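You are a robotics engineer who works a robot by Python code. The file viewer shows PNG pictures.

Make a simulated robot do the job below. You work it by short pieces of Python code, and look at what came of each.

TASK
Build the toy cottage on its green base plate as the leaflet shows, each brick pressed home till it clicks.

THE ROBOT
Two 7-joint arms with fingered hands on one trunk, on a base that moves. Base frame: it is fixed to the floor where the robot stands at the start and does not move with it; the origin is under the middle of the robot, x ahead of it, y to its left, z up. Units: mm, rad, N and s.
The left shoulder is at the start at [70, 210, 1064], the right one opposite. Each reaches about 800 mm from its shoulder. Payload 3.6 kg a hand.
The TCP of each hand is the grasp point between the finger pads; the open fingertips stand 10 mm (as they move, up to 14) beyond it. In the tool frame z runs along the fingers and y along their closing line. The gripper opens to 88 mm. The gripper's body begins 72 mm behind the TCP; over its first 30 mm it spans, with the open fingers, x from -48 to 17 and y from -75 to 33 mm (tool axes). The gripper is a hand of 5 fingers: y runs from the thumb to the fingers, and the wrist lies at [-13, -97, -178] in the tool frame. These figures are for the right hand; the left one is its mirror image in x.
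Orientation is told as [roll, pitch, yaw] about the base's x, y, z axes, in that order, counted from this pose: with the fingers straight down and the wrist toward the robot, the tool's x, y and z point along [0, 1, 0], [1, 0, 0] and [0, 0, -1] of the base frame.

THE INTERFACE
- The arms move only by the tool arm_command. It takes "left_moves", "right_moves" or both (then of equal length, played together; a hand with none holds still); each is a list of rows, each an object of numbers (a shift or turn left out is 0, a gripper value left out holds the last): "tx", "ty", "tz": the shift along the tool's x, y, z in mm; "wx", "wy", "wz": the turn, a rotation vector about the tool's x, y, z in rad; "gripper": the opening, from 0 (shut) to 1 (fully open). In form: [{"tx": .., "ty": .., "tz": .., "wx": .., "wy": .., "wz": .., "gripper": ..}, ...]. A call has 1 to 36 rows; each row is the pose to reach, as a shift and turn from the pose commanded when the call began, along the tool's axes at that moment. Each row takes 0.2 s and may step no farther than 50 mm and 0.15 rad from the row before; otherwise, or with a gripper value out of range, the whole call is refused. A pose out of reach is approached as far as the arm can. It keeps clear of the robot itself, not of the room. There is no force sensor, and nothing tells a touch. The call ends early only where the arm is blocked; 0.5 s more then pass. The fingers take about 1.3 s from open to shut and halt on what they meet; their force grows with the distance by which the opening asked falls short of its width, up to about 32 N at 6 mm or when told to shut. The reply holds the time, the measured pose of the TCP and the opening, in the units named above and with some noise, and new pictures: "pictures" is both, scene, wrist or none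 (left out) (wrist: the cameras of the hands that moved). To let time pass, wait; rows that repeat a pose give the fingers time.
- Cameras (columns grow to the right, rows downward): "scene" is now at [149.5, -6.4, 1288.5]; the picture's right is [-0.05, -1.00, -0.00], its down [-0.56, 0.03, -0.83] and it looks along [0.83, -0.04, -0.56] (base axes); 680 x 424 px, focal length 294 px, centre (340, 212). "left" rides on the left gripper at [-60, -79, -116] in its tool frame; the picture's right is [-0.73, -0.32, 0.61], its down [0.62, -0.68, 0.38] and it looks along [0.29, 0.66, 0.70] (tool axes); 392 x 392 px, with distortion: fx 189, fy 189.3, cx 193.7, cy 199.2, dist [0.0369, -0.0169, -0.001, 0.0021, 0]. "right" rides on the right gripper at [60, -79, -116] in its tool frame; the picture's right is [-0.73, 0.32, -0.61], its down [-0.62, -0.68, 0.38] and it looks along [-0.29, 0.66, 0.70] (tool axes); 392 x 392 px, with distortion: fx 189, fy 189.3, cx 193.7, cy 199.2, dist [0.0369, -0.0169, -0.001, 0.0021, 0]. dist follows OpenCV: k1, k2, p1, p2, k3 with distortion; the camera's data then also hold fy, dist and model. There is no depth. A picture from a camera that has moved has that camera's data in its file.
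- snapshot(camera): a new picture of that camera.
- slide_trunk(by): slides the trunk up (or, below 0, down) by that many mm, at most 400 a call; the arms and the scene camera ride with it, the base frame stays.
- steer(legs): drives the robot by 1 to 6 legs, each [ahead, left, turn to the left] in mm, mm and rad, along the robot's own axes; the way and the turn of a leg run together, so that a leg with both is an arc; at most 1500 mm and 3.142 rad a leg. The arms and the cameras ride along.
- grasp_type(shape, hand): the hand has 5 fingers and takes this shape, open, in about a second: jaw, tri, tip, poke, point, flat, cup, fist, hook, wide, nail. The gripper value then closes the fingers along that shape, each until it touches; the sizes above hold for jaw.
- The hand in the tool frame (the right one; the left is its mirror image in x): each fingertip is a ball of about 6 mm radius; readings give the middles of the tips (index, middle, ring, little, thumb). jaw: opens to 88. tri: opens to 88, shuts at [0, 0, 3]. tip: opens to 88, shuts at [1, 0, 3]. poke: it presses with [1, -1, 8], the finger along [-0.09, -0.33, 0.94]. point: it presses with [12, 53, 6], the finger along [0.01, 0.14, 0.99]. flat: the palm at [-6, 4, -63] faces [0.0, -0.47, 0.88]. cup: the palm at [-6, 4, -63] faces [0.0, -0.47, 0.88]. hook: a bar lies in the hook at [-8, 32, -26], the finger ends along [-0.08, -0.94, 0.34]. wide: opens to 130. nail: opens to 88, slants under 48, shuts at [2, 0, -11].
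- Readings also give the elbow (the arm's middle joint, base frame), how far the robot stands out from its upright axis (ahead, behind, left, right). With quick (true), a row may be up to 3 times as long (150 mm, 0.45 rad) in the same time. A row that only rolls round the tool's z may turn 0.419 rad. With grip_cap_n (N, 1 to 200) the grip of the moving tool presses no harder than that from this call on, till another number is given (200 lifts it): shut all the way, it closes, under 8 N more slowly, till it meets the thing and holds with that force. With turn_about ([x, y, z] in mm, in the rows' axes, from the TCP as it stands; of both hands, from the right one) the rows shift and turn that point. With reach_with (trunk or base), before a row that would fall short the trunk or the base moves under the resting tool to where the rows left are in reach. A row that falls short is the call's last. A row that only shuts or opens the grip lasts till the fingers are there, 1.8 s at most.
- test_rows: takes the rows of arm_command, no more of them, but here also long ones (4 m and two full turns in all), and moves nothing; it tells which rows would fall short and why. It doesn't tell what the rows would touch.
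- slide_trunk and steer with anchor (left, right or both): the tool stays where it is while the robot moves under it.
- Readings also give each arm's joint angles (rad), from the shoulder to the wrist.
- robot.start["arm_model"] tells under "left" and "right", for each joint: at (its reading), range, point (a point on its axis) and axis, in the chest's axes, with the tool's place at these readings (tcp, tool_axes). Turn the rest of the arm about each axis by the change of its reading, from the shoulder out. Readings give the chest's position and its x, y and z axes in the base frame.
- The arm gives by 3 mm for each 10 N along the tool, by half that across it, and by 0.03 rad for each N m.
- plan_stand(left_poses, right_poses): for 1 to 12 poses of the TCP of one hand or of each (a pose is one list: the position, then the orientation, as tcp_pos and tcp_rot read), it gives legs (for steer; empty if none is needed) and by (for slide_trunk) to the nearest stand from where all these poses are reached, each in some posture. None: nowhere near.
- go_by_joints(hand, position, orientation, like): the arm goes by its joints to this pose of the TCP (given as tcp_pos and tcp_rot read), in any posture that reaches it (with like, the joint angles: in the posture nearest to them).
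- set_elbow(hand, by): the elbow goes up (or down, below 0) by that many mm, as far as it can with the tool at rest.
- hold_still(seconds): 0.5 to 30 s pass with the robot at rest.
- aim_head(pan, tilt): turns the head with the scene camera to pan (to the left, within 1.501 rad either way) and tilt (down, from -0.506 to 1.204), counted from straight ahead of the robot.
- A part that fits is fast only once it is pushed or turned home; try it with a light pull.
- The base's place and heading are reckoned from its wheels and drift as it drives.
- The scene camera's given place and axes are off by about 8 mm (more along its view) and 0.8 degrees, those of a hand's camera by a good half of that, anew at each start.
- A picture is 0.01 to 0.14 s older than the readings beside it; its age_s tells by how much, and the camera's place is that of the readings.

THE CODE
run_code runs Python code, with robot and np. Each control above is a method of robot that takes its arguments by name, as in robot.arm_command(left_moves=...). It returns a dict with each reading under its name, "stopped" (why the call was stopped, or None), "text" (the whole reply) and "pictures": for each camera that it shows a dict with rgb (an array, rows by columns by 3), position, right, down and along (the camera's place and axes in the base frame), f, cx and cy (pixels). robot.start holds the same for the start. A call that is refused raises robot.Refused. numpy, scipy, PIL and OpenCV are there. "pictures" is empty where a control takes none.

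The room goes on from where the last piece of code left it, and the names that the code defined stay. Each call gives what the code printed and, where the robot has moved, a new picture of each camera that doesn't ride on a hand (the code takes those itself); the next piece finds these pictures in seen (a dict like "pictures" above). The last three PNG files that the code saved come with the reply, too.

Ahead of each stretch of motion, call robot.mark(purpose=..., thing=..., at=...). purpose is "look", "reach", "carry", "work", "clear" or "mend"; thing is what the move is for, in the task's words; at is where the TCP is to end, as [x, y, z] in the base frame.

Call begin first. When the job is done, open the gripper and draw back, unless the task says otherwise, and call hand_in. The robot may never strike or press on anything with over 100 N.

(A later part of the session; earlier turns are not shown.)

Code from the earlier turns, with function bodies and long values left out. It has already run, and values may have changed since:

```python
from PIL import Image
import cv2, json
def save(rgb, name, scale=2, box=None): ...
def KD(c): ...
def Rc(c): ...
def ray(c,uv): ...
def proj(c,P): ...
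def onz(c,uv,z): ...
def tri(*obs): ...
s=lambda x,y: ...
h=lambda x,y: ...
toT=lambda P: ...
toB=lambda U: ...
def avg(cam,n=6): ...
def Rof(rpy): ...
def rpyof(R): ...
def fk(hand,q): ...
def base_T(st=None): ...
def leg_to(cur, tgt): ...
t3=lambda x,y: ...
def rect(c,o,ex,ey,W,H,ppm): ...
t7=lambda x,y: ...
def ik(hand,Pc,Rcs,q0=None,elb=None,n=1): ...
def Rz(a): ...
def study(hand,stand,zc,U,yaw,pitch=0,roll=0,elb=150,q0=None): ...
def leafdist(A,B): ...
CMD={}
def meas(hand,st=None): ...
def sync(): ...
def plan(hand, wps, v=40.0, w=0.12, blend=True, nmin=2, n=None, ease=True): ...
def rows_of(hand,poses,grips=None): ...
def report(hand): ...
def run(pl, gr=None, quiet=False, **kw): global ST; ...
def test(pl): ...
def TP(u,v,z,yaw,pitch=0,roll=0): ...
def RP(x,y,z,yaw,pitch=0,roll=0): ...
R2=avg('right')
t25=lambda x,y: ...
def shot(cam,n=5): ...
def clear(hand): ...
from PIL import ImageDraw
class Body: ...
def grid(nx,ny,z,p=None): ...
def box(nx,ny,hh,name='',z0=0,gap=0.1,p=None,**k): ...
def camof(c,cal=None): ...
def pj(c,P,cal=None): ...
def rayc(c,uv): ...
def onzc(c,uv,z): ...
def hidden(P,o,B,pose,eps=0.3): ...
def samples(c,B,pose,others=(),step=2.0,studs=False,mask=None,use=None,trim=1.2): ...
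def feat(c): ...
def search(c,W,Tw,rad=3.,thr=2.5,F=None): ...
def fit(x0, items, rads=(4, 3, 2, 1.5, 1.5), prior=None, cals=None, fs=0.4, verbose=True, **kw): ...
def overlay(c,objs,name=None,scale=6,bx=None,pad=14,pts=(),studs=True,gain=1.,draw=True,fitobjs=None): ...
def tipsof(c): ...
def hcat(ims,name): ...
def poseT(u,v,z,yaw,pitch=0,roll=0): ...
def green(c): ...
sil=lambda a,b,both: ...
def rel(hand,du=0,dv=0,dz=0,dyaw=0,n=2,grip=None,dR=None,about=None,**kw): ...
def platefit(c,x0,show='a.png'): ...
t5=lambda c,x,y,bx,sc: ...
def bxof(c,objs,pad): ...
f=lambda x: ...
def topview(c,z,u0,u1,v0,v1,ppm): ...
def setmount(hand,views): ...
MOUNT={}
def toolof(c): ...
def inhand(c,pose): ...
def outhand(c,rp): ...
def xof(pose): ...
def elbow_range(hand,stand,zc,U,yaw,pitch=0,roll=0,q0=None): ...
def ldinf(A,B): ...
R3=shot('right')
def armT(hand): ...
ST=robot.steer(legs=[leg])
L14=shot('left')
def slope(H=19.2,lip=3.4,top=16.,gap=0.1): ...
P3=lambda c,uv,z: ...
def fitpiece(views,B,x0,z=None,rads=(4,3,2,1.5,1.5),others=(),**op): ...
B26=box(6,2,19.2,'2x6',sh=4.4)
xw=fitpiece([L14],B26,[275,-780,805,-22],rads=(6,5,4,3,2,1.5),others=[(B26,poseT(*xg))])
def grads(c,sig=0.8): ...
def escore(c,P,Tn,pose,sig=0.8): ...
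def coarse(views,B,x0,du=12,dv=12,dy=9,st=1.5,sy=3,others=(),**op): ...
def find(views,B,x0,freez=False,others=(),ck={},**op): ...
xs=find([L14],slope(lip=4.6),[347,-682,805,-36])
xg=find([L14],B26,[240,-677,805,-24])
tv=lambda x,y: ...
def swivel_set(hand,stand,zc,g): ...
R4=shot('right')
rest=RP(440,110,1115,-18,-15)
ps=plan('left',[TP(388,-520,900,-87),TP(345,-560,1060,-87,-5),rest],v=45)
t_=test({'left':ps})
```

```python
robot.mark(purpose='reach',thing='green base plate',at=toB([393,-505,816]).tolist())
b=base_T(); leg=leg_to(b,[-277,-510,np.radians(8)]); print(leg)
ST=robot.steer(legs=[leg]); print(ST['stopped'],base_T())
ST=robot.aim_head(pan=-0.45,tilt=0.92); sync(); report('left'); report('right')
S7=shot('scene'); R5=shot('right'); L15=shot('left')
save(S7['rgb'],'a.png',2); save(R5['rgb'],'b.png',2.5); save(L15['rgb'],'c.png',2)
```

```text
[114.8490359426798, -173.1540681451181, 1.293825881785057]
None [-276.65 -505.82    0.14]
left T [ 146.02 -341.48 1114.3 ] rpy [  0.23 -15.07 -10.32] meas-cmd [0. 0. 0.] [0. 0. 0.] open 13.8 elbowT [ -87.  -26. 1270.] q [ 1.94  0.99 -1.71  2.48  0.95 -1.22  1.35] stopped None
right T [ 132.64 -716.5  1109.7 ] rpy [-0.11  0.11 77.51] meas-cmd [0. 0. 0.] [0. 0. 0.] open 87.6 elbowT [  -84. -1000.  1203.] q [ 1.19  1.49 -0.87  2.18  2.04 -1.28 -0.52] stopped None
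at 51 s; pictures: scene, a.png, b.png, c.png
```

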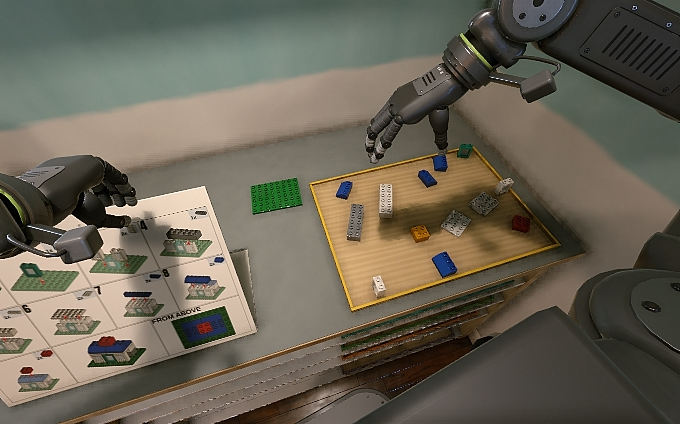

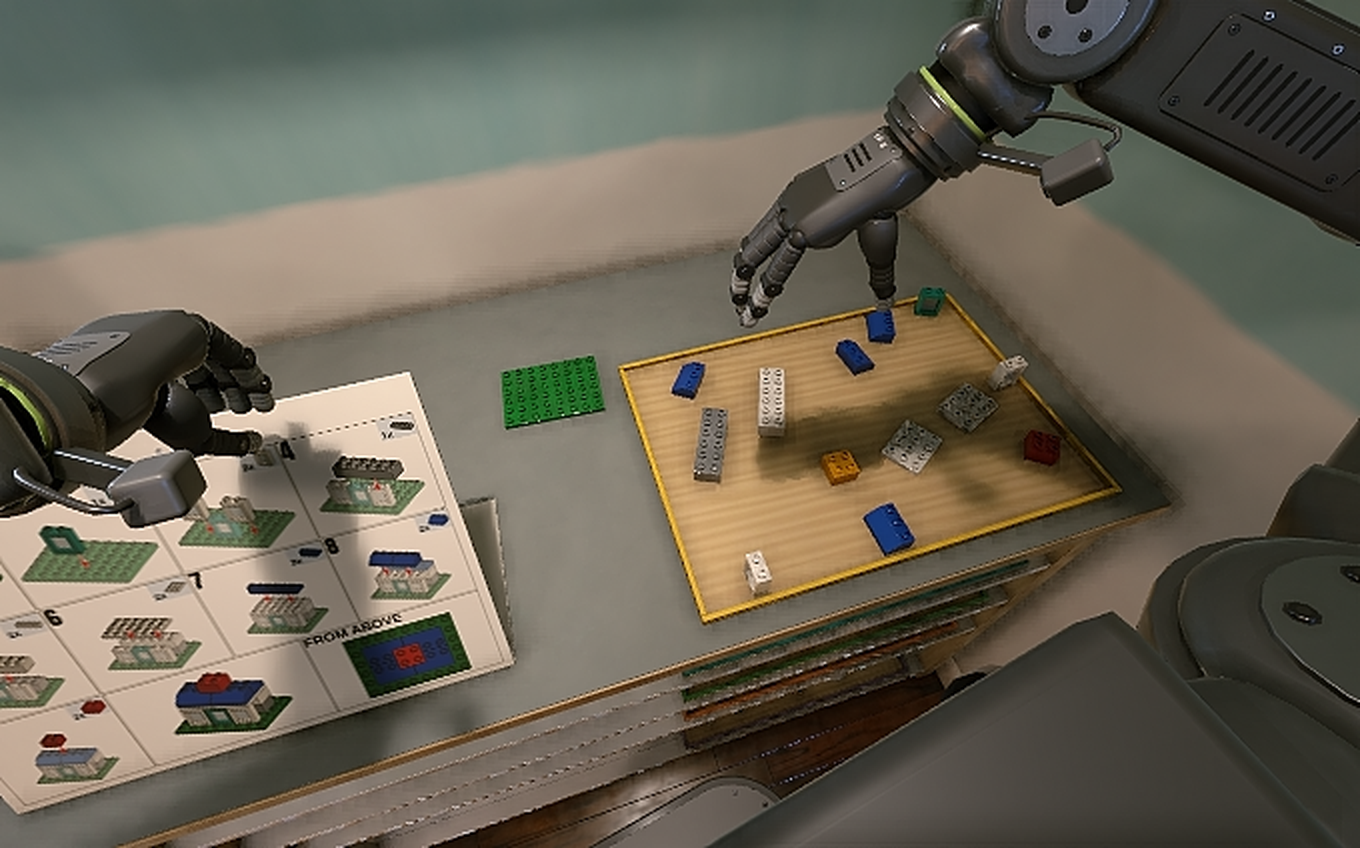

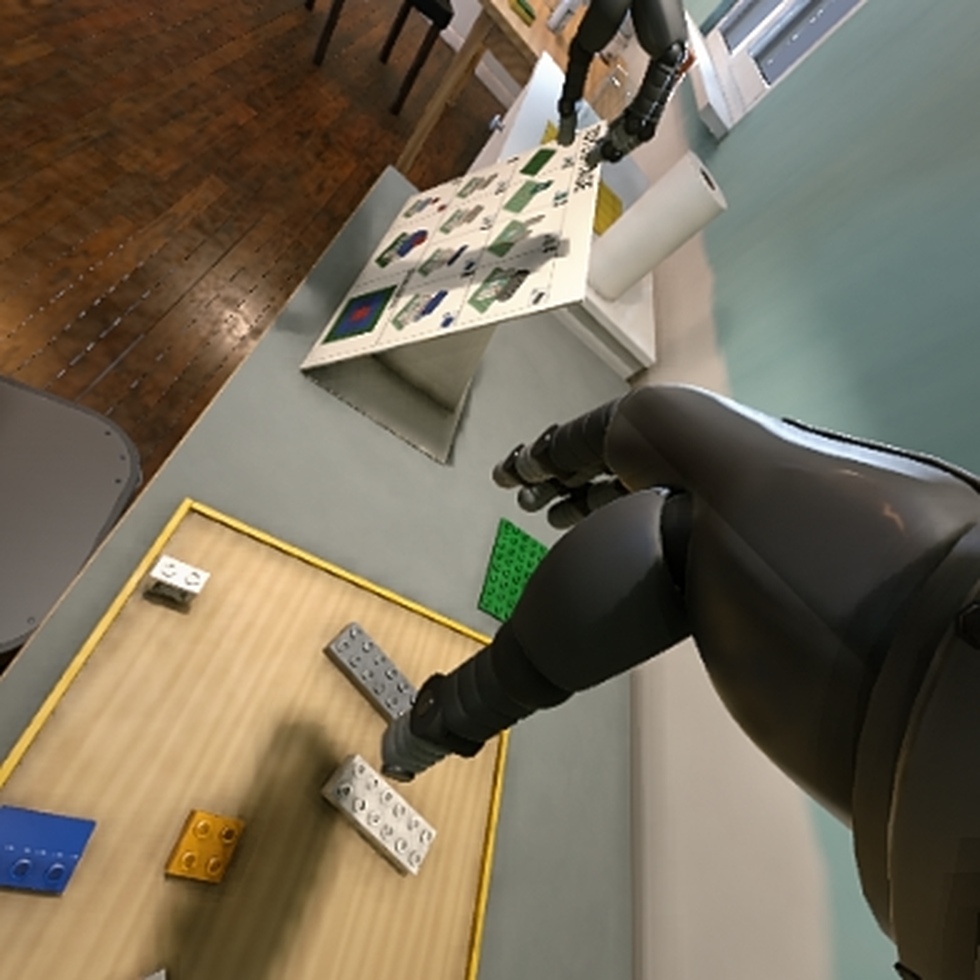

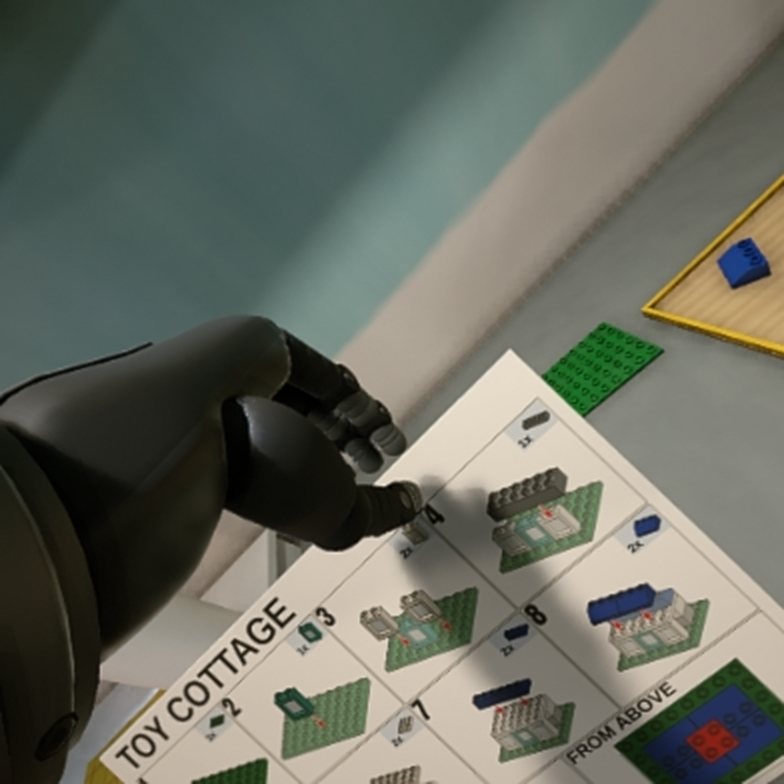

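```python
GAM=2.2
def search(c,W,Tw,rad=3.,thr=2.0,F=None):
    uv=pj(c,W); tg=pj(c,W+0.2*Tw)-uv; tg/=np.linalg.norm(tg,axis=1)[:,None]+1e-9; nm=np.c_[-tg[:,1],tg[:,0]]
    ss=np.arange(-rad-0.75,rad+0.76,0.25); lin=F is None
    if lin:
        if ('lin',GAM) not in c: c[('lin',GAM)]=((np.asarray(c['rgb'],float)/255+0.01)**GAM).astype(np.float32)
        F=c[('lin',GAM)]
    X=uv[:,None,None]+ss[None,:,None,None]*nm[:,None,None]+np.array([-1.,0,1])[None,None,:,None]*tg[:,None,None]
    pr=np.stack([cv2.remap(np.ascontiguousarray(F[...,k],np.float32),X[...,0].reshape(len(uv),-1).astype(np.float32),X[...,1].reshape(len(uv),-1).astype(np.float32),cv2.INTER_CUBIC).reshape(X.shape[:3]).mean(2) for k in range(F.shape[2])],-1)
    if lin: pr=255*pr/(GAM*np.maximum(pr.mean(1,keepdims=True),2e-3)**(1-1/GAM))
    g=np.linalg.norm(pr[:,4:]-pr[:,:-4],axis=2); sg=ss[2:-2]
    pk=np.zeros_like(g,bool); pk[:,1:-1]=(g[:,1:-1]>=g[:,:-2])&(g[:,1:-1]>g[:,2:])
    sc=np.where(pk,g*np.exp(-0.5*(sg/(0.7*rad))**2),0); i=sc.argmax(1); n=np.arange(len(uv)); i=np.clip(i,1,len(sg)-2)
    a_,b_,c_=g[n,i-1],g[n,i],g[n,i+1]; off=sg[i]+0.25*np.clip(0.5*(a_-c_)/(a_-2*b_+c_-1e-9),-1,1)
    ok=(sc[n,i]>0)&(b_>thr)
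    return uv+off[:,None]*nm,nm,np.where(ok,np.minimum(1,b_/10),0)
for GAM in (1.0,1.6,2.2):
    print('GAM',GAM)
    print(fitpiece([L14],slope(lip=6),xs,rads=(2,1.5,1.5)),fitpiece([L14],B26,xg,rads=(2,1.5,1.5)),fitpiece([L14],B26,xw,rads=(2,1.5,1.5),others=[(B26,poseT(*xg))]))
print('S7 tray',P3(S7,[h(619,367),h(704,624),h(1121,490),h(944,293)],810),'leaf',P3(S7,[h(514,665),h(496,498)],802),'edge',P3(S7,[h(150,840),h(1170,507)],800))
print('R5 tray',P3(R5,[t25(187,498),t25(508,735),t25(0,770)],810),'leaf',P3(R5,[t25(301,369),t25(448,465)],802))
print('L15 tray',P3(L15,[h(642,311)],810),'plate',P3(L15,[h(663,350),h(603,321),h(585,415)],804))
print('plate',P3(S7,[h(502,372),h(594,356),h(605,410),h(506,428)],804),P3(R5,[t25(501,517),t25(478,608)],804))
print('leaf top',toT(tri((S7,h(410,373)),(R5,t25(585,302)),(L15,h(512,348)))[0]))
```

```text
GAM 1.0
edges n/median/inl [(135, 0.19, 0.87)]
edges n/median/inl [(124, 0.18, 0.98)]
edges n/median/inl [(146, 0.16, 0.93)]
[ 348.22 -684.66  802.87  -35.24] [ 239.43 -678.63  803.91  -24.3 ] [ 281.06 -771.25  804.75  -22.46]
GAM 1.6
edges n/median/inl [(135, 0.18, 0.82)]
edges n/median/inl [(124, 0.11, 0.98)]
edges n/median/inl [(145, 0.14, 0.94)]
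[ 348.17 -682.83  803.73  -35.35] [ 239.66 -677.88  804.24  -24.42] [ 281.18 -770.84  804.91  -22.31]
GAM 2.2
edges n/median/inl [(135, 0.18, 0.7)]
edges n/median/inl [(123, 0.07, 0.98)]
edges n/median/inl [(145, 0.12, 0.95)]
[ 348.13 -681.44  804.38  -35.56] [ 239.83 -677.38  804.46  -24.48] [ 281.27 -770.54  805.02  -22.25]
S7 tray [[  392.2   -617.73   810.  ]
 [   29.73  -611.06   810.  ]
 [   25.57 -1121.42   810.  ]
 [  386.46 -1122.16   810.  ]] leaf [[  52.   -423.59  802.  ]
 [ 244.46 -431.41  802.  ]] edge [[    7.07  -114.97   800.  ]
 [   -7.37 -1168.47   800.  ]]
R5 tray [[  33.18 -596.28  810.  ]
 [ 393.63 -689.39  810.  ]
 [  29.07 -791.38  810.  ]] leaf [[  56.37 -406.1   802.  ]
 [ 253.57 -413.52  802.  ]]
L15 tray [[ 400.44 -609.12  810.  ]] plate [[ 342.34 -573.83  804.  ]
 [ 440.58 -583.59  804.  ]
 [ 348.63 -464.87  804.  ]]
plate [[ 438.08 -465.27  804.  ]
 [ 428.49 -590.85  804.  ]
 [ 330.56 -582.58  804.  ]
 [ 341.07 -457.02  804.  ]] [[ 344.52 -443.94  804.  ]
 [ 334.32 -573.32  804.  ]]
leaf top [ 206.45 -421.9  1066.32]
at 51 s; pictures: none, as the robot has not moved
```

```python
pL=plan('left',[TP(100,-480,1010,-12,-6),TP(15,-470,880,-14),TP(-50,-425,795,-15)],n=14)
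pR=plan('right',[TP(300,-600,1000,40),TP(385,-522,890,9)],n=14)
t_=test({'left':pL,'right':pR})
```

```text
left hand would fall short: row 12, 13, 14 (row 12: joint 3, 6 at its end (1 is at the shoulder); short by 12.0 mm and 0.0 rad; another posture of the arm reaches the last pose; with reach_with the robot looks for a place from which the rows are in reach)
left fingertips at the last pose, as now bent (base frame): [[632.0, -488.0, 792.0], [626.0, -476.0, 792.0], [620.0, -463.0, 795.0], [615.0, -451.0, 805.0], [608.0, -496.0, 793.0]]
right fingertips at the last pose, as now bent (base frame): [[1024.0, -216.0, 887.0], [1036.0, -224.0, 886.0], [1047.0, -232.0, 889.0], [1056.0, -241.0, 905.0], [969.0, -298.0, 888.0]]
at 51 s; pictures: scene
```

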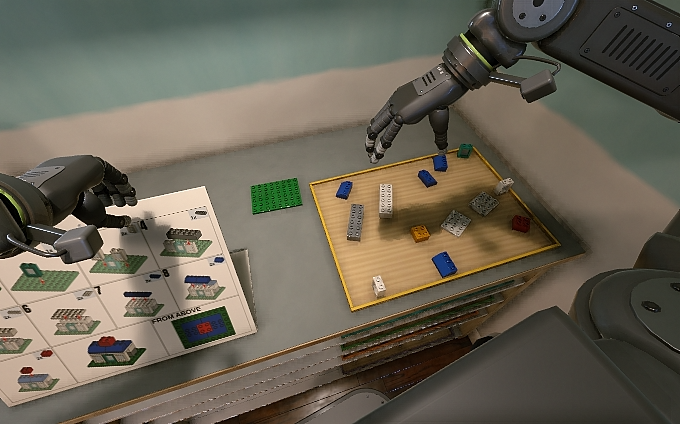

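```python
def camview(hand,P,R,tgt):
    p,r_=MOUNT[hand]; c=dict(position=P+R@p,right=(R@r_)[:,0],down=(R@r_)[:,1],along=(R@r_)[:,2],f=189.,cx=193.7,cy=199.2,hand=hand,dist=[0.0369,-0.0169,-0.001,0.0021,0])
    return toT(c['position']).round(),pj(c,toB(tgt)).round(),round(np.linalg.norm(c['position']-toB(tgt)))
for g in [(-50,-425,795,-35,0),(-45,-400,800,-40,0),(-45,-390,820,-35,-10),(-30,-385,850,-35,0),(-50,-400,780,-45,10),(-50,-380,790,-30,15),(-20,-400,860,-25,0),(-60,-425,760,-30,0)]:
    pL=plan('left',[TP(100,-480,1010,-22,-6),TP(15,-470,890,-28),TP(*g)],n=14)
    r_=robot.test_rows(left_moves=rows_of('left',pL)); print(g,r_['text'].split('\n')[0][:150],camview('left',*TP(*g),[130,-510,840]))
```

```text
(-50, -425, 795, -35, 0) every row is in reach (array([-148., -428.,  911.]), array([110., 123.]), 299)
(-45, -400, 800, -40, 0) every row is in reach (array([-143., -395.,  916.]), array([115., 120.]), 306)
(-45, -390, 820, -35, -10) left hand would fall short: row 11, 12, 13, 14 (row 11: joint 4 at its end (1 is at the shoulder); short by 19.0 mm and 0.035 rad; another posture of  (array([-159., -382.,  921.]), array([157., 130.]), 326)
(-30, -385, 850, -35, 0) left hand would fall short: row 11, 12, 13, 14 (row 11: joint 4 at its end (1 is at the shoulder); short by 9.0 mm and 0.017 rad; the last pose is in  (array([-128., -388.,  966.]), array([161., 124.]), 312)
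(-50, -400, 780, -45, 10) every row is in reach (array([-132., -401.,  908.]), array([ 62., 106.]), 292)
(-50, -380, 790, -30, 15) every row is in reach (array([-119., -408.,  923.]), array([88., 43.]), 282)
(-20, -400, 860, -25, 0) left hand would fall short: row 12, 13, 14 (row 12: joint 4 at its end (1 is at the shoulder); short by 24.0 mm and 0.017 rad; the last pose is in rea (array([-116., -420.,  976.]), array([181., 121.]), 296)
(-60, -425, 760, -30, 0) every row is in reach (array([-158., -437.,  876.]), array([89., 93.]), 299)
at 51 s; pictures: scene
```

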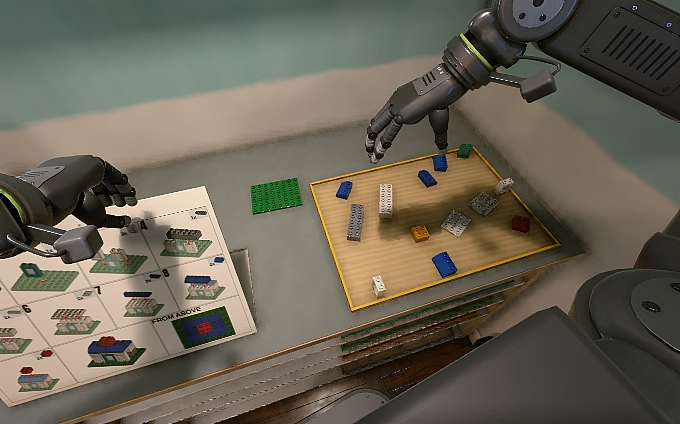

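```python
pL=plan('left',[TP(100,-480,1010,-22,-6),TP(5,-470,890,-28),TP(-57,-425,797,-32)],n=14)
t_=test({'left':pL,'right':pR})
if 'every row is in reach' in t_['text']:
    robot.mark(purpose='reach',thing='green base plate',at=toB([387,-518,816]).tolist())
    run({'left':pL,'right':pR},{'right':np.linspace(1,0.44,14)}); clear('left'); clear('right')
    R6=shot('right'); L16=shot('left'); S8=shot('scene')
    save(R6['rgb'],'a.png',2.5); save(L16['rgb'],'b.png',2.5)
```

```text
every row is in reach
left fingertips at the last pose, as now bent (base frame): [[627.0, -497.0, 794.0], [625.0, -483.0, 794.0], [622.0, -469.0, 797.0], [622.0, -456.0, 807.0], [602.0, -497.0, 795.0]]
right fingertips at the last pose, as now bent (base frame): [[1024.0, -216.0, 887.0], [1036.0, -224.0, 886.0], [1047.0, -232.0, 889.0], [1056.0, -241.0, 905.0], [969.0, -298.0, 888.0]]
left T [ -57.45 -426.15  798.4 ] rpy [  0.29  -0.23 -31.87] meas-cmd [-0.45 -1.15  1.4 ] [ 0.12 -0.35  0.13] open 13.8 elbowT [  -9. -120. 1081.] q [ 1.18  0.53 -2.42  2.44 -0.16 -1.34  1.72] stopped None
right T [ 383.08 -521.45  887.6 ] rpy [ 0.   -0.06  8.93] meas-cmd [-1.92  0.55 -2.4 ] [ 0.01 -0.06 -0.07] open 40.2 elbowT [  97. -768. 1076.] q [ 1.08  0.41 -1.22  1.3   0.61 -1.13  0.9 ] stopped None
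fk err [-2.85  0.79 -0.07] elbow [  -9. -120. 1079.] wrist [-136. -362.  976.] forearm-leaflet 198 upper 198
fk err [-1.04  0.26 -0.56] elbow [  96. -768. 1077.] wrist [ 288. -548. 1065.] forearm-leaflet 145 upper 359
at 54 s; pictures: scene, a.png, b.png
```

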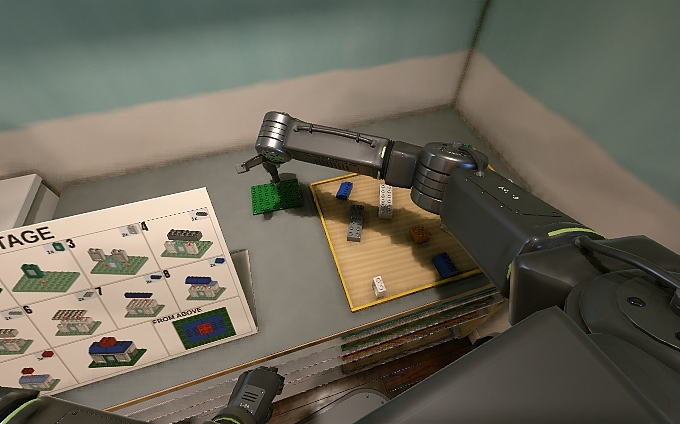

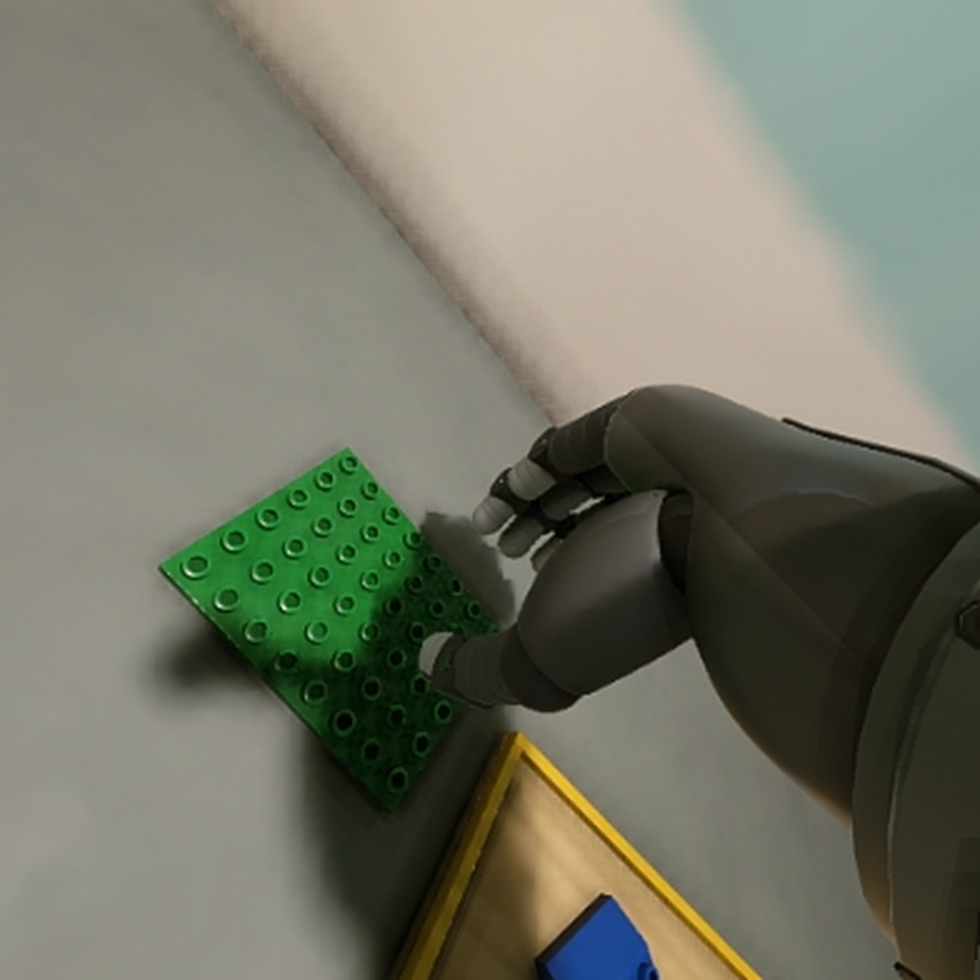

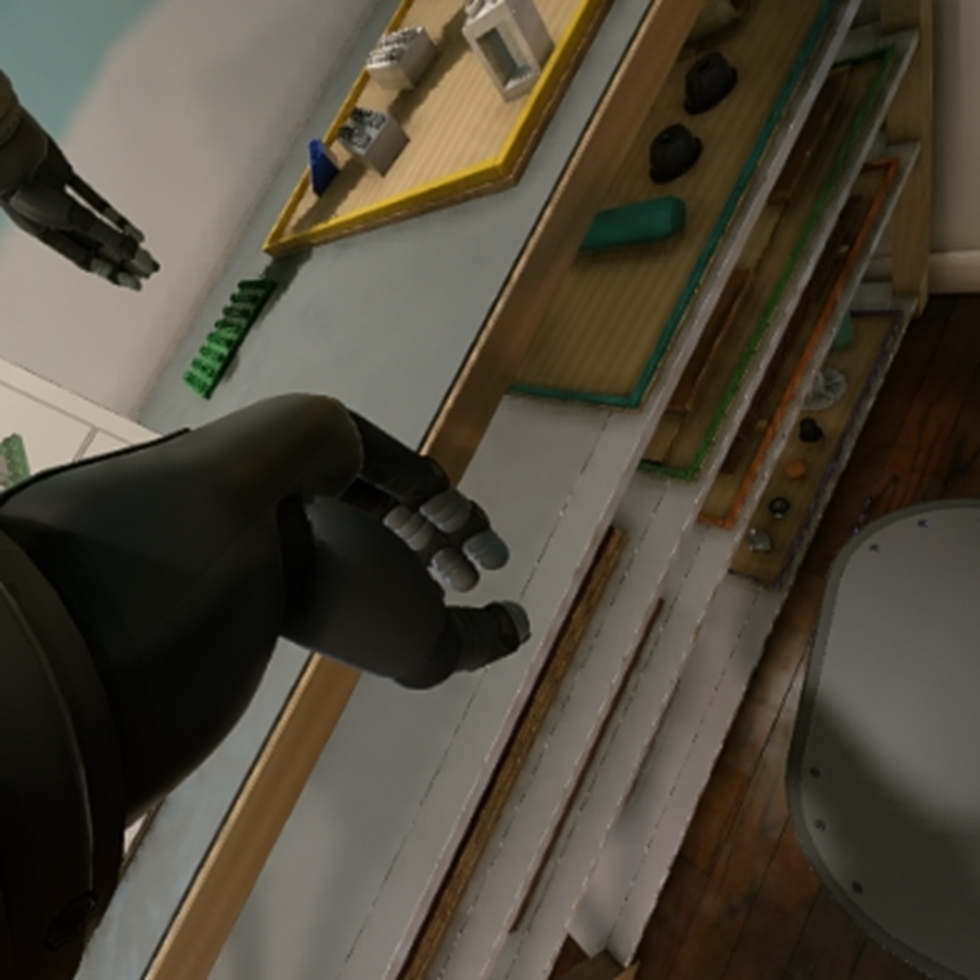

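```python
pc=P3(R6,[t25(159,567),t25(347,448),t25(395,812)],804); print(pc)
xp=platefit(R6,[*((pc[1]+pc[2])[:2]/2),804,-5,0,0]); print(ST['right_fingertips'])
```

```text
[[ 349.43 -445.62  804.  ]
 [ 446.77 -453.74  804.  ]
 [ 339.42 -574.74  804.  ]]
edges n/median/inl [(180, 0.1, 0.88)]
plate [ 390.62 -513.59  808.17   -4.83    0.61    0.7 ]
tips on plate [[17.1, 4.3, 77.0], [20.3, -9.4, 76.9], [22.8, -23.6, 79.6], [26.7, -36.1, 90.1], [-31.7, -14.4, 76.6]]
[[5.6, 26.9, 2.6], [-8.5, 26.7, 2.9], [-22.9, 25.8, 0.4], [-36.1, 26.7, -9.9], [-0.9, -25.0, 2.7]]
at 54 s; pictures: a.png
```

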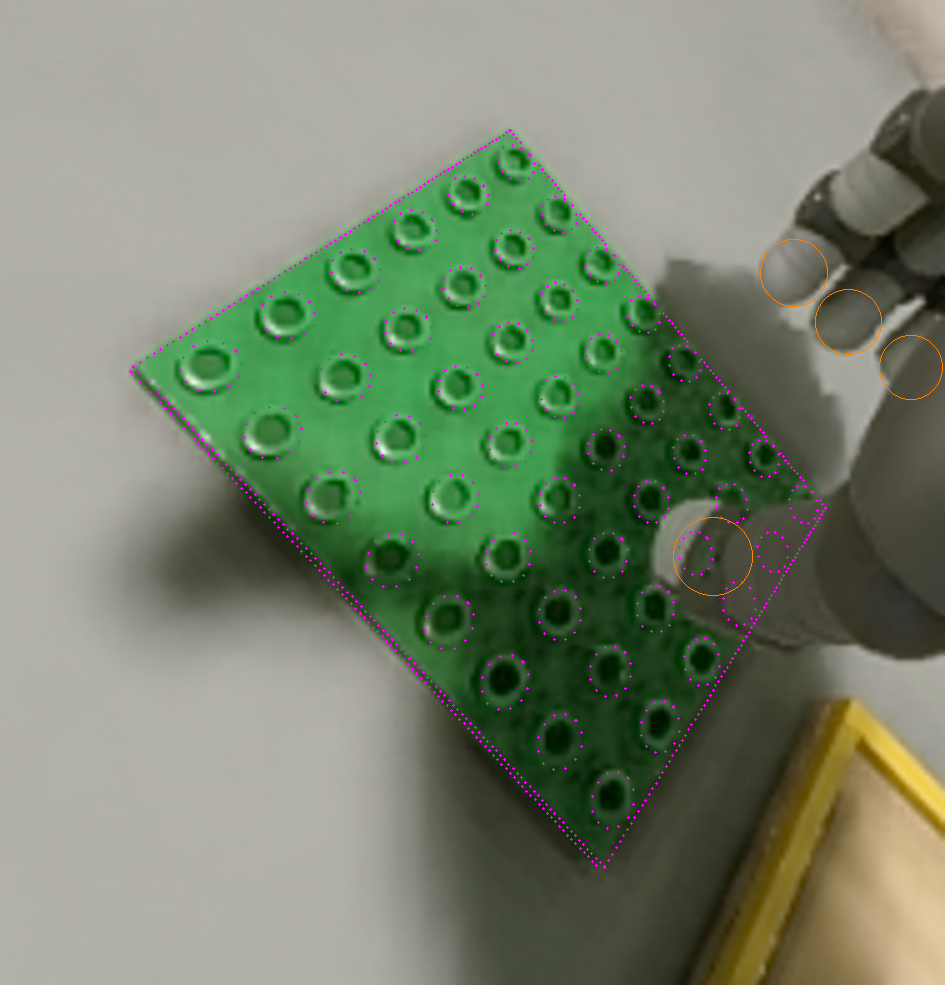

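```python
pp=poseT(xp[0],xp[1],xp[2],xp[3]); mid=pp[0]+pp[1]@np.array([-8,-16,0]); yw=xp[3]-6
Rh=TP(0,0,0,yw)[1]; tcp=toT(mid-Rh@np.array([2.5,1,0])); print(tcp)
ps=plan('right',[TP(tcp[0]+1,tcp[1],840,yw),TP(tcp[0]+0.5,tcp[1],824,yw)],v=25)
test({'right':plan('right',[TP(tcp[0],tcp[1],815,yw),TP(290,-527,815,5),TP(125,-527,815,5)],n=20)})
run({'right':ps},{'right':0.42})
R7=shot('right'); xp=platefit(R7,xp); L17=shot('left')
```

```text
[ 379.85 -531.12  808.17]
every row is in reach
right fingertips at the last pose, as now bent (base frame): [[829.0, -419.0, 811.0], [839.0, -428.0, 811.0], [850.0, -438.0, 814.0], [860.0, -445.0, 824.0], [799.0, -461.0, 812.0]]
right T [ 378.16 -530.17  822.3 ] rpy [  0.     0.06 -10.84] meas-cmd [-2.19  0.96 -1.7 ] [ 0.01  0.06 -0.01] open 37.8 elbowT [  84. -739. 1046.] q [ 0.98  0.3  -1.22  1.16  0.39 -1.21  1.25] stopped None
edges n/median/inl [(149, 0.12, 0.85)]
plate [ 393.2  -514.93  805.59   -4.74    0.22    0.81]
tips on plate [[11.0, -13.4, 13.8], [8.9, -27.4, 13.9], [8.6, -41.6, 17.4], [8.9, -54.8, 27.4], [-38.7, -14.5, 14.1]]
at 56 s; pictures: scene, a.png
```

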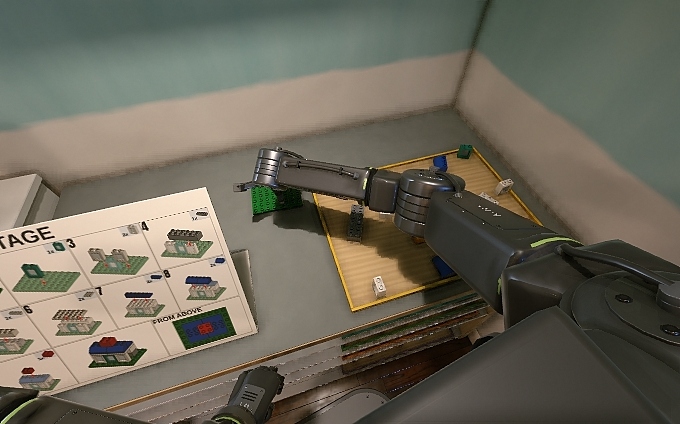

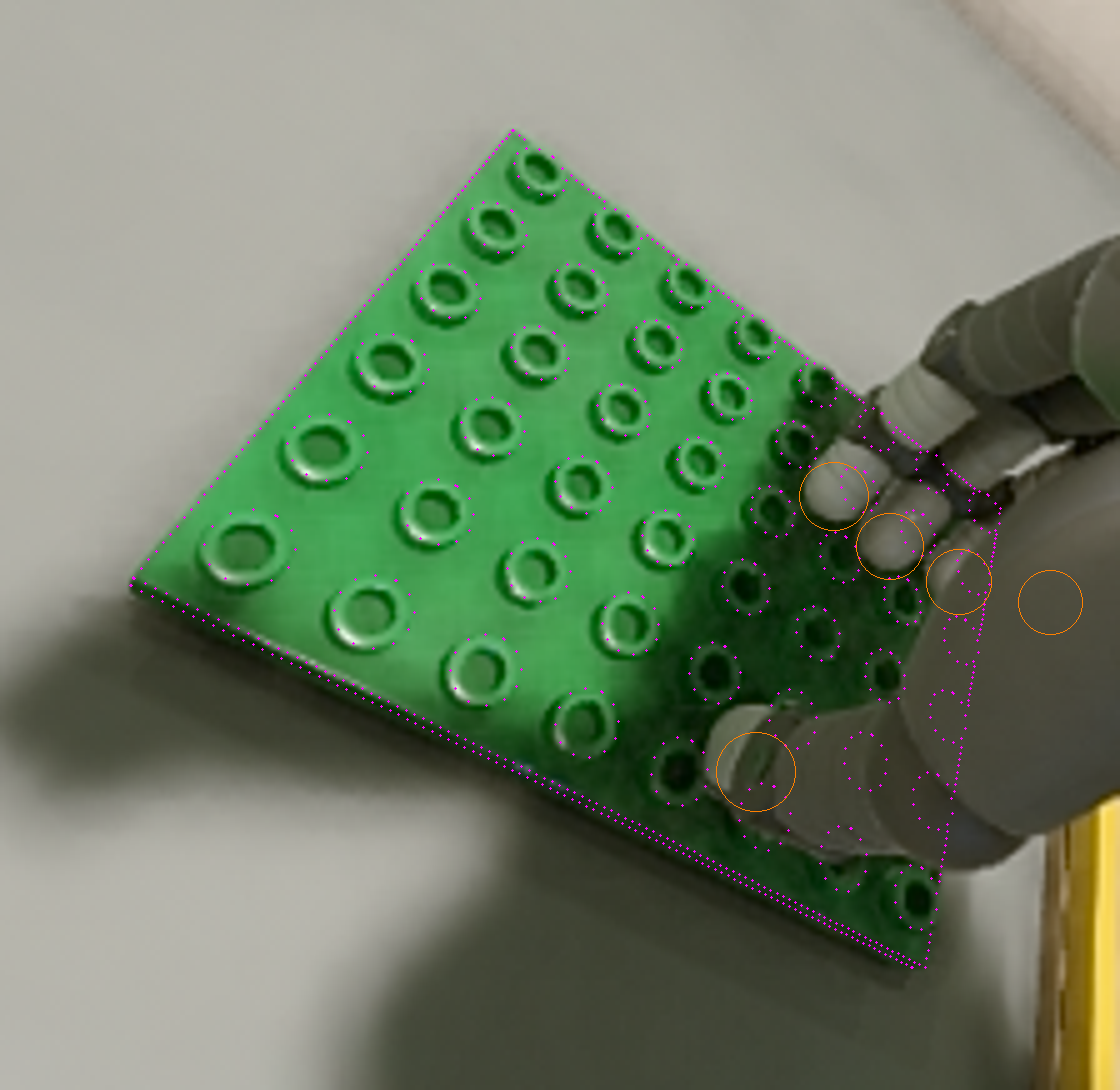

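```python
rel('right',3.5,-2,-8.5,n=3)
R8=shot('right'); L18=shot('left'); S9=shot('scene')
setmount('right',[R2,R3,R4,R5,R6,R7,R8])
for c in (R6,R7,R8): print(toT(toolof(c)[0]),toT(c['tool'][0]))
print(toT(CMD['right'][0]))
xp=platefit(R8,xp)
save(L18['rgb'],'b.png',10,(55,85,135,170))
```

```text
right T [ 383.28 -531.63  820.  ] rpy [  0.23   0.23 -10.78] meas-cmd [-0.57  1.5   4.5 ] [0.27 0.18 0.05] open 38.4 elbowT [  83. -732. 1049.] q [ 0.98  0.29 -1.22  1.11  0.4  -1.19  1.23] stopped None
right mount [  60.19  -78.78 -116.97] [0.66 0.78 1.16]
[ 382.28 -521.13  887.29] [ 383.08 -521.45  887.6 ]
[ 378.94 -531.05  821.04] [ 378.16 -530.17  822.3 ]
[ 381.54 -531.7   820.93] [ 383.28 -531.63  820.  ]
[ 383.85 -533.12  815.5 ]
edges n/median/inl [(148, 0.12, 0.85)]
plate [ 393.05 -514.86  806.56   -4.84    1.11    0.96]
tips on plate [[16.2, -14.5, 10.8], [14.1, -28.4, 10.9], [13.9, -42.7, 14.3], [14.1, -55.8, 24.3], [-35.6, -14.6, 9.7]]
at 57 s; pictures: scene, a.png, b.png
```

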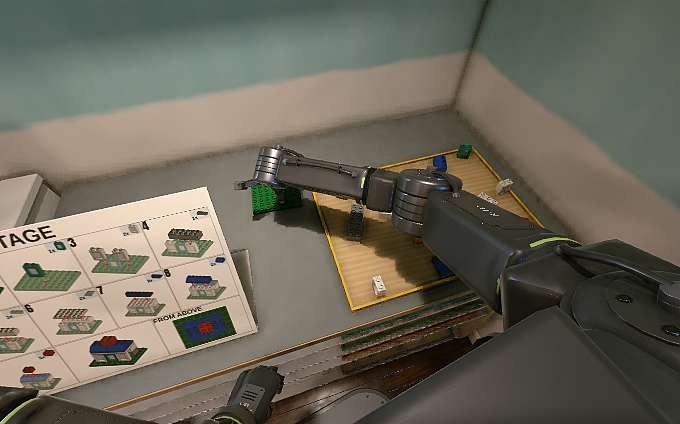

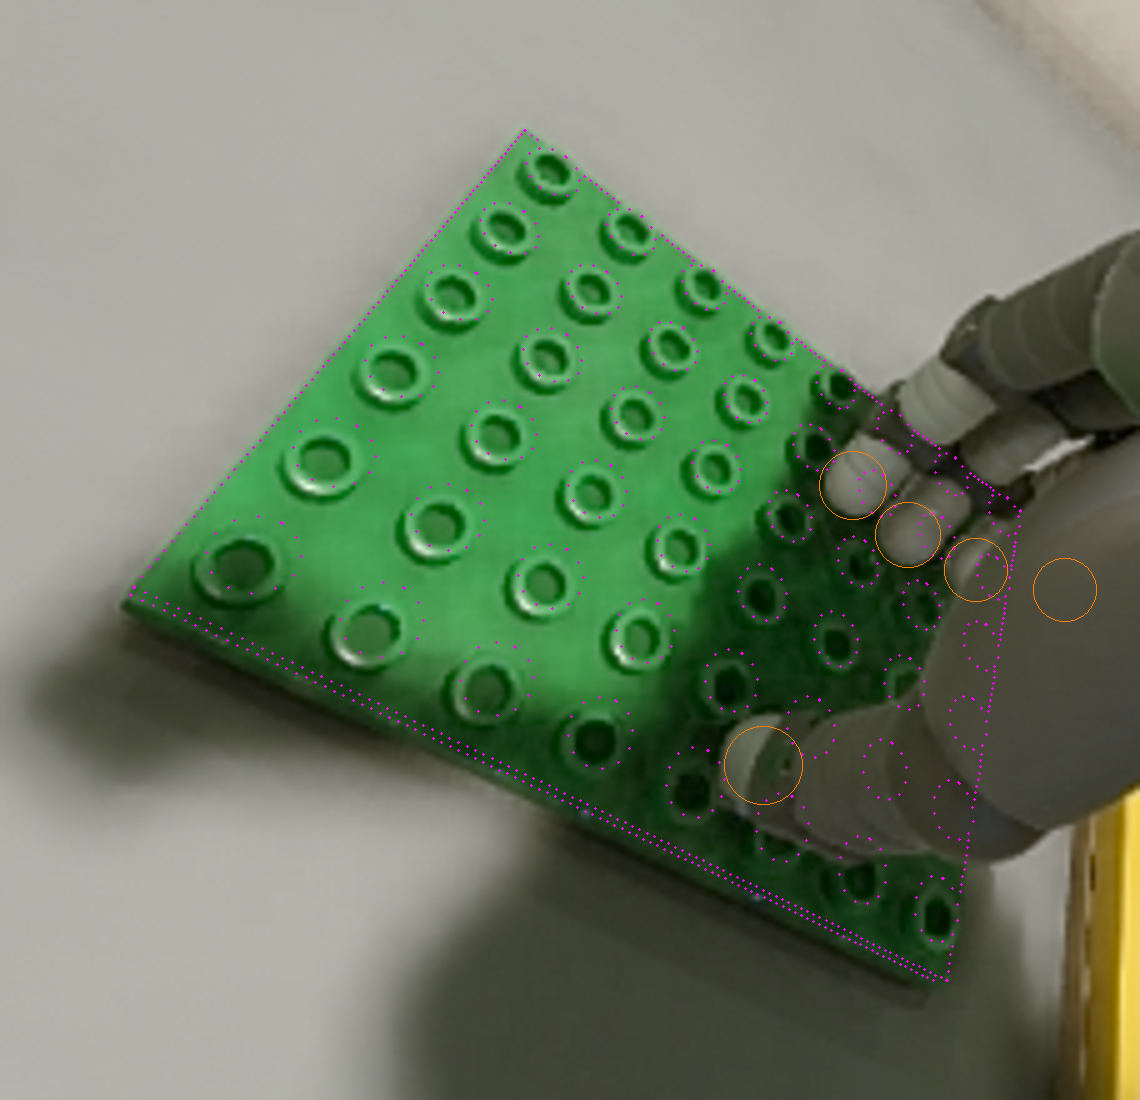

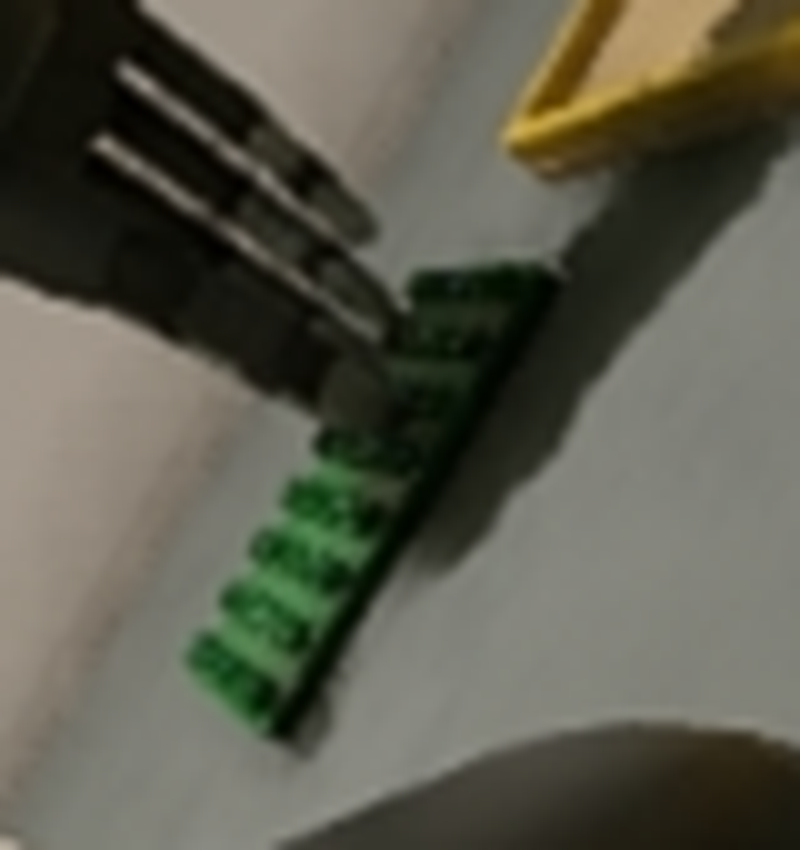

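```python
robot.mark(purpose='carry',thing='green base plate',at=toB([125,-533,819]).tolist())
rp=inhand(R8,poseT(*xp))
ps=plan('right',[TP(378,-533,819.5,-10),TP(290,-534,819.5,4.5)],v=18,w=0.06)
run({'right':ps}); R9=shot('right'); print(toT(toolof(R9)[0]))
xp9=platefit(R9,xof(outhand(R9,rp))); clear('right')
```

```text
right T [ 290.3 -533.2  817.6] rpy [ 0.   -0.06  4.51] meas-cmd [ 0.3  0.8 -1.9] [ 0.   -0.06  0.01] open 37.5 elbowT [  57. -812. 1032.] q [ 0.88  0.54 -1.29  1.64  0.38 -1.23  1.21] stopped None
[ 289.62 -533.95  818.44]
edges n/median/inl [(79, 0.45, 0.58)]
plate [ 296.52 -513.55  800.75   10.59   -1.28   -1.09]
tips on plate [[15.3, -15.6, 13.1], [13.9, -30.1, 13.0], [13.1, -43.9, 15.8], [13.6, -57.4, 25.4], [-31.8, -15.6, 15.4]]
fk err [-1.14 -0.18  1.67] elbow [  57. -809. 1033.] wrist [ 194. -553.  997.] forearm-leaflet 129 upper 401
at 59 s; pictures: scene, a.png
```

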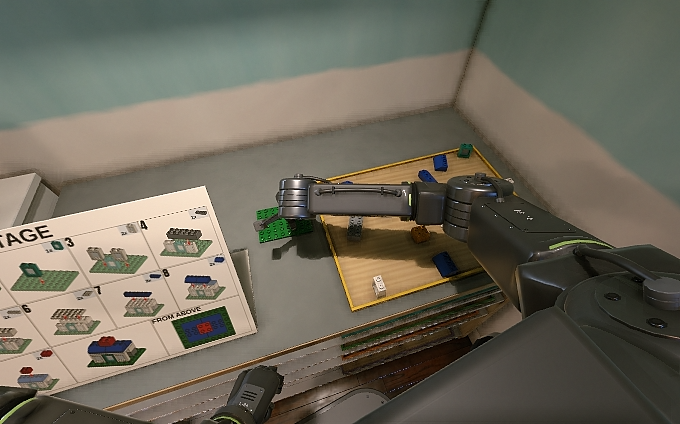

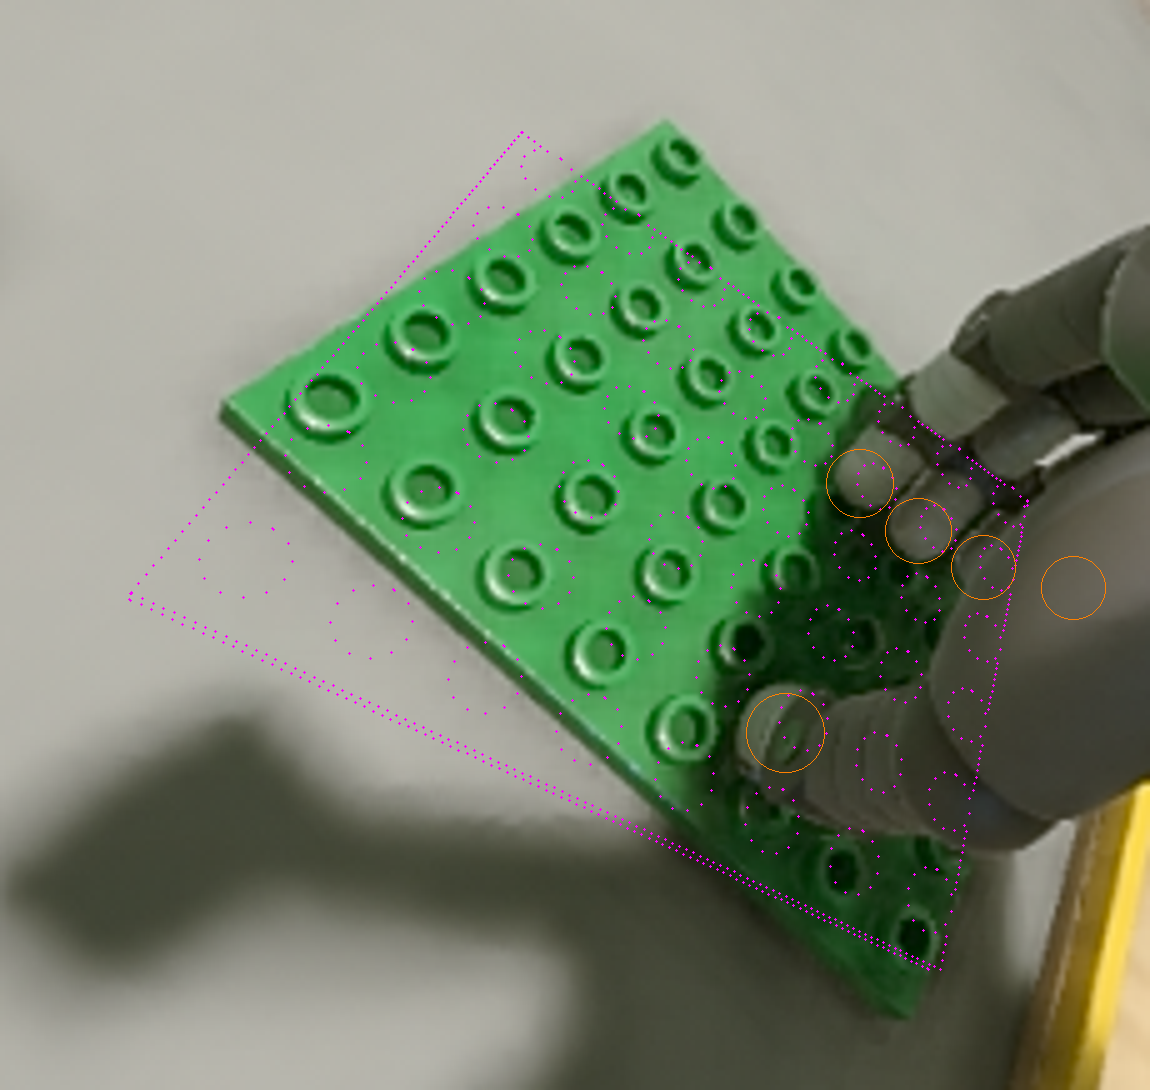

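```python
_samples=samples
def samples(c,B,pose,others=(),inner=0,**k):
    if not inner: return _samples(c,B,pose,others,**k)
    B2=B.__dict__.setdefault('_in',{}).get(inner)
    if B2 is None:
        import copy; B2=copy.copy(B); B2.E=[]; B2.sr=inner; B._in[inner]=B2
    k2=dict(k); k2['studs']=True
    P,T=_samples(c,B,pose,others,**k); P2,T2=_samples(c,B2,pose,others,**k2)
    return np.r_[P,P2],np.r_[T,T2]
# mask of the hand in its own camera, from fingertip readings and a fixed outline
def handmask(c):
    m=Image.new('L',(392,392)); D=ImageDraw.Draw(m); hand=c['hand']; P,R=toolof(c)
    poly=[(392,190),(330,166),(268,150),(250,153),(238,168),(240,195),(212,222),(200,255),(212,285),(240,280),(276,262),(300,305),(345,335),(355,392),(392,392)]
    if hand=='left': poly=[(388-x,y+3) for x,y in poly]+[(0,392),(0,190)]
    D.polygon(poly,fill=1)
    tp=pj(c,P+c['tips']@R.T); fx=(lambda x:x) if hand=='right' else (lambda x:388-x)
    def cap(a,b,r1,r2):
        for s_ in np.linspace(0,1,14):
            q=np.array(a)*(1-s_)+np.array(b)*s_; r_=r1*(1-s_)+r2*s_; D.ellipse([q[0]-r_,q[1]-r_,q[0]+r_,q[1]+r_],fill=1)
    for i in range(4): cap(tp[i],(fx(236+6*i),178+8*i),9.5,14)
    cap(tp[4],(fx(222),262),12.5,21)
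    return np.array(m)>0
_shot=shot
def shot(cam,n=5):
    c=_shot(cam,n)
    if cam!='scene': c['mask']=handmask(c)
    return c
for c in (R5,R6,R7,R8,R9): c['mask']=handmask(c)
PL=box(6,8,3.2,'plate',z0=-3.2,sh=4.4)
PO_=dict(studs=True,inner=2.9)
x=coarse([R9],PL,[295,-515,807,-7],du=9,dv=9,dy=6,st=1.5,sy=1.5,**PO_); print(x)
xp9=fitpiece([R9],PL,[*x,0,0],rads=(2,1.5,1.2,1.2),**PO_); print(xp9,fit.sd)
for c in (R6,R7,R8): print(fitpiece([c],PL,[391.5,-514,807.5,-4.8,0,0],rads=(2.5,2,1.5,1.2,1.2),**PO_))
print('tips',np.array([(t-poseT(*xp9)[0])@poseT(*xp9)[1] for t,_ in tipsof(R9)]).round(1).tolist())
overlay(R9,[(PL,poseT(*xp9))],'a.png',7,pts=tipsof(R9),gain=1.3)
Image.fromarray((R9['rgb']*(1-0.5*R9['mask'][...,None])+R9['mask'][...,None]*[80,0,0]).astype(np.uint8)).resize((784,784)).save('b.png')
```

```text
[ 302.5 -518.   807.    -4. ]
edges n/median/inl [(978, 0.22, 0.82)]
[ 301.8  -517.32  807.45   -3.76   -0.39    0.46] [0.04 0.02 0.06 0.03 0.06 0.07]
edges n/median/inl [(1332, 0.16, 0.93)]
[ 391.05 -513.06  807.88   -4.85   -0.39    0.44]
edges n/median/inl [(1029, 0.23, 0.84)]
[ 392.88 -514.64  806.15   -4.94   -0.39    0.32]
edges n/median/inl [(1048, 0.24, 0.83)]
[ 391.57 -514.48  807.64   -4.92   -0.39    0.31]
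tips [[12.9, -7.7, 7.0], [15.1, -22.0, 7.2], [17.7, -35.6, 10.4], [21.3, -48.3, 20.3], [-32.8, -19.3, 8.7]]
at 59 s; pictures: a.png, b.png
```

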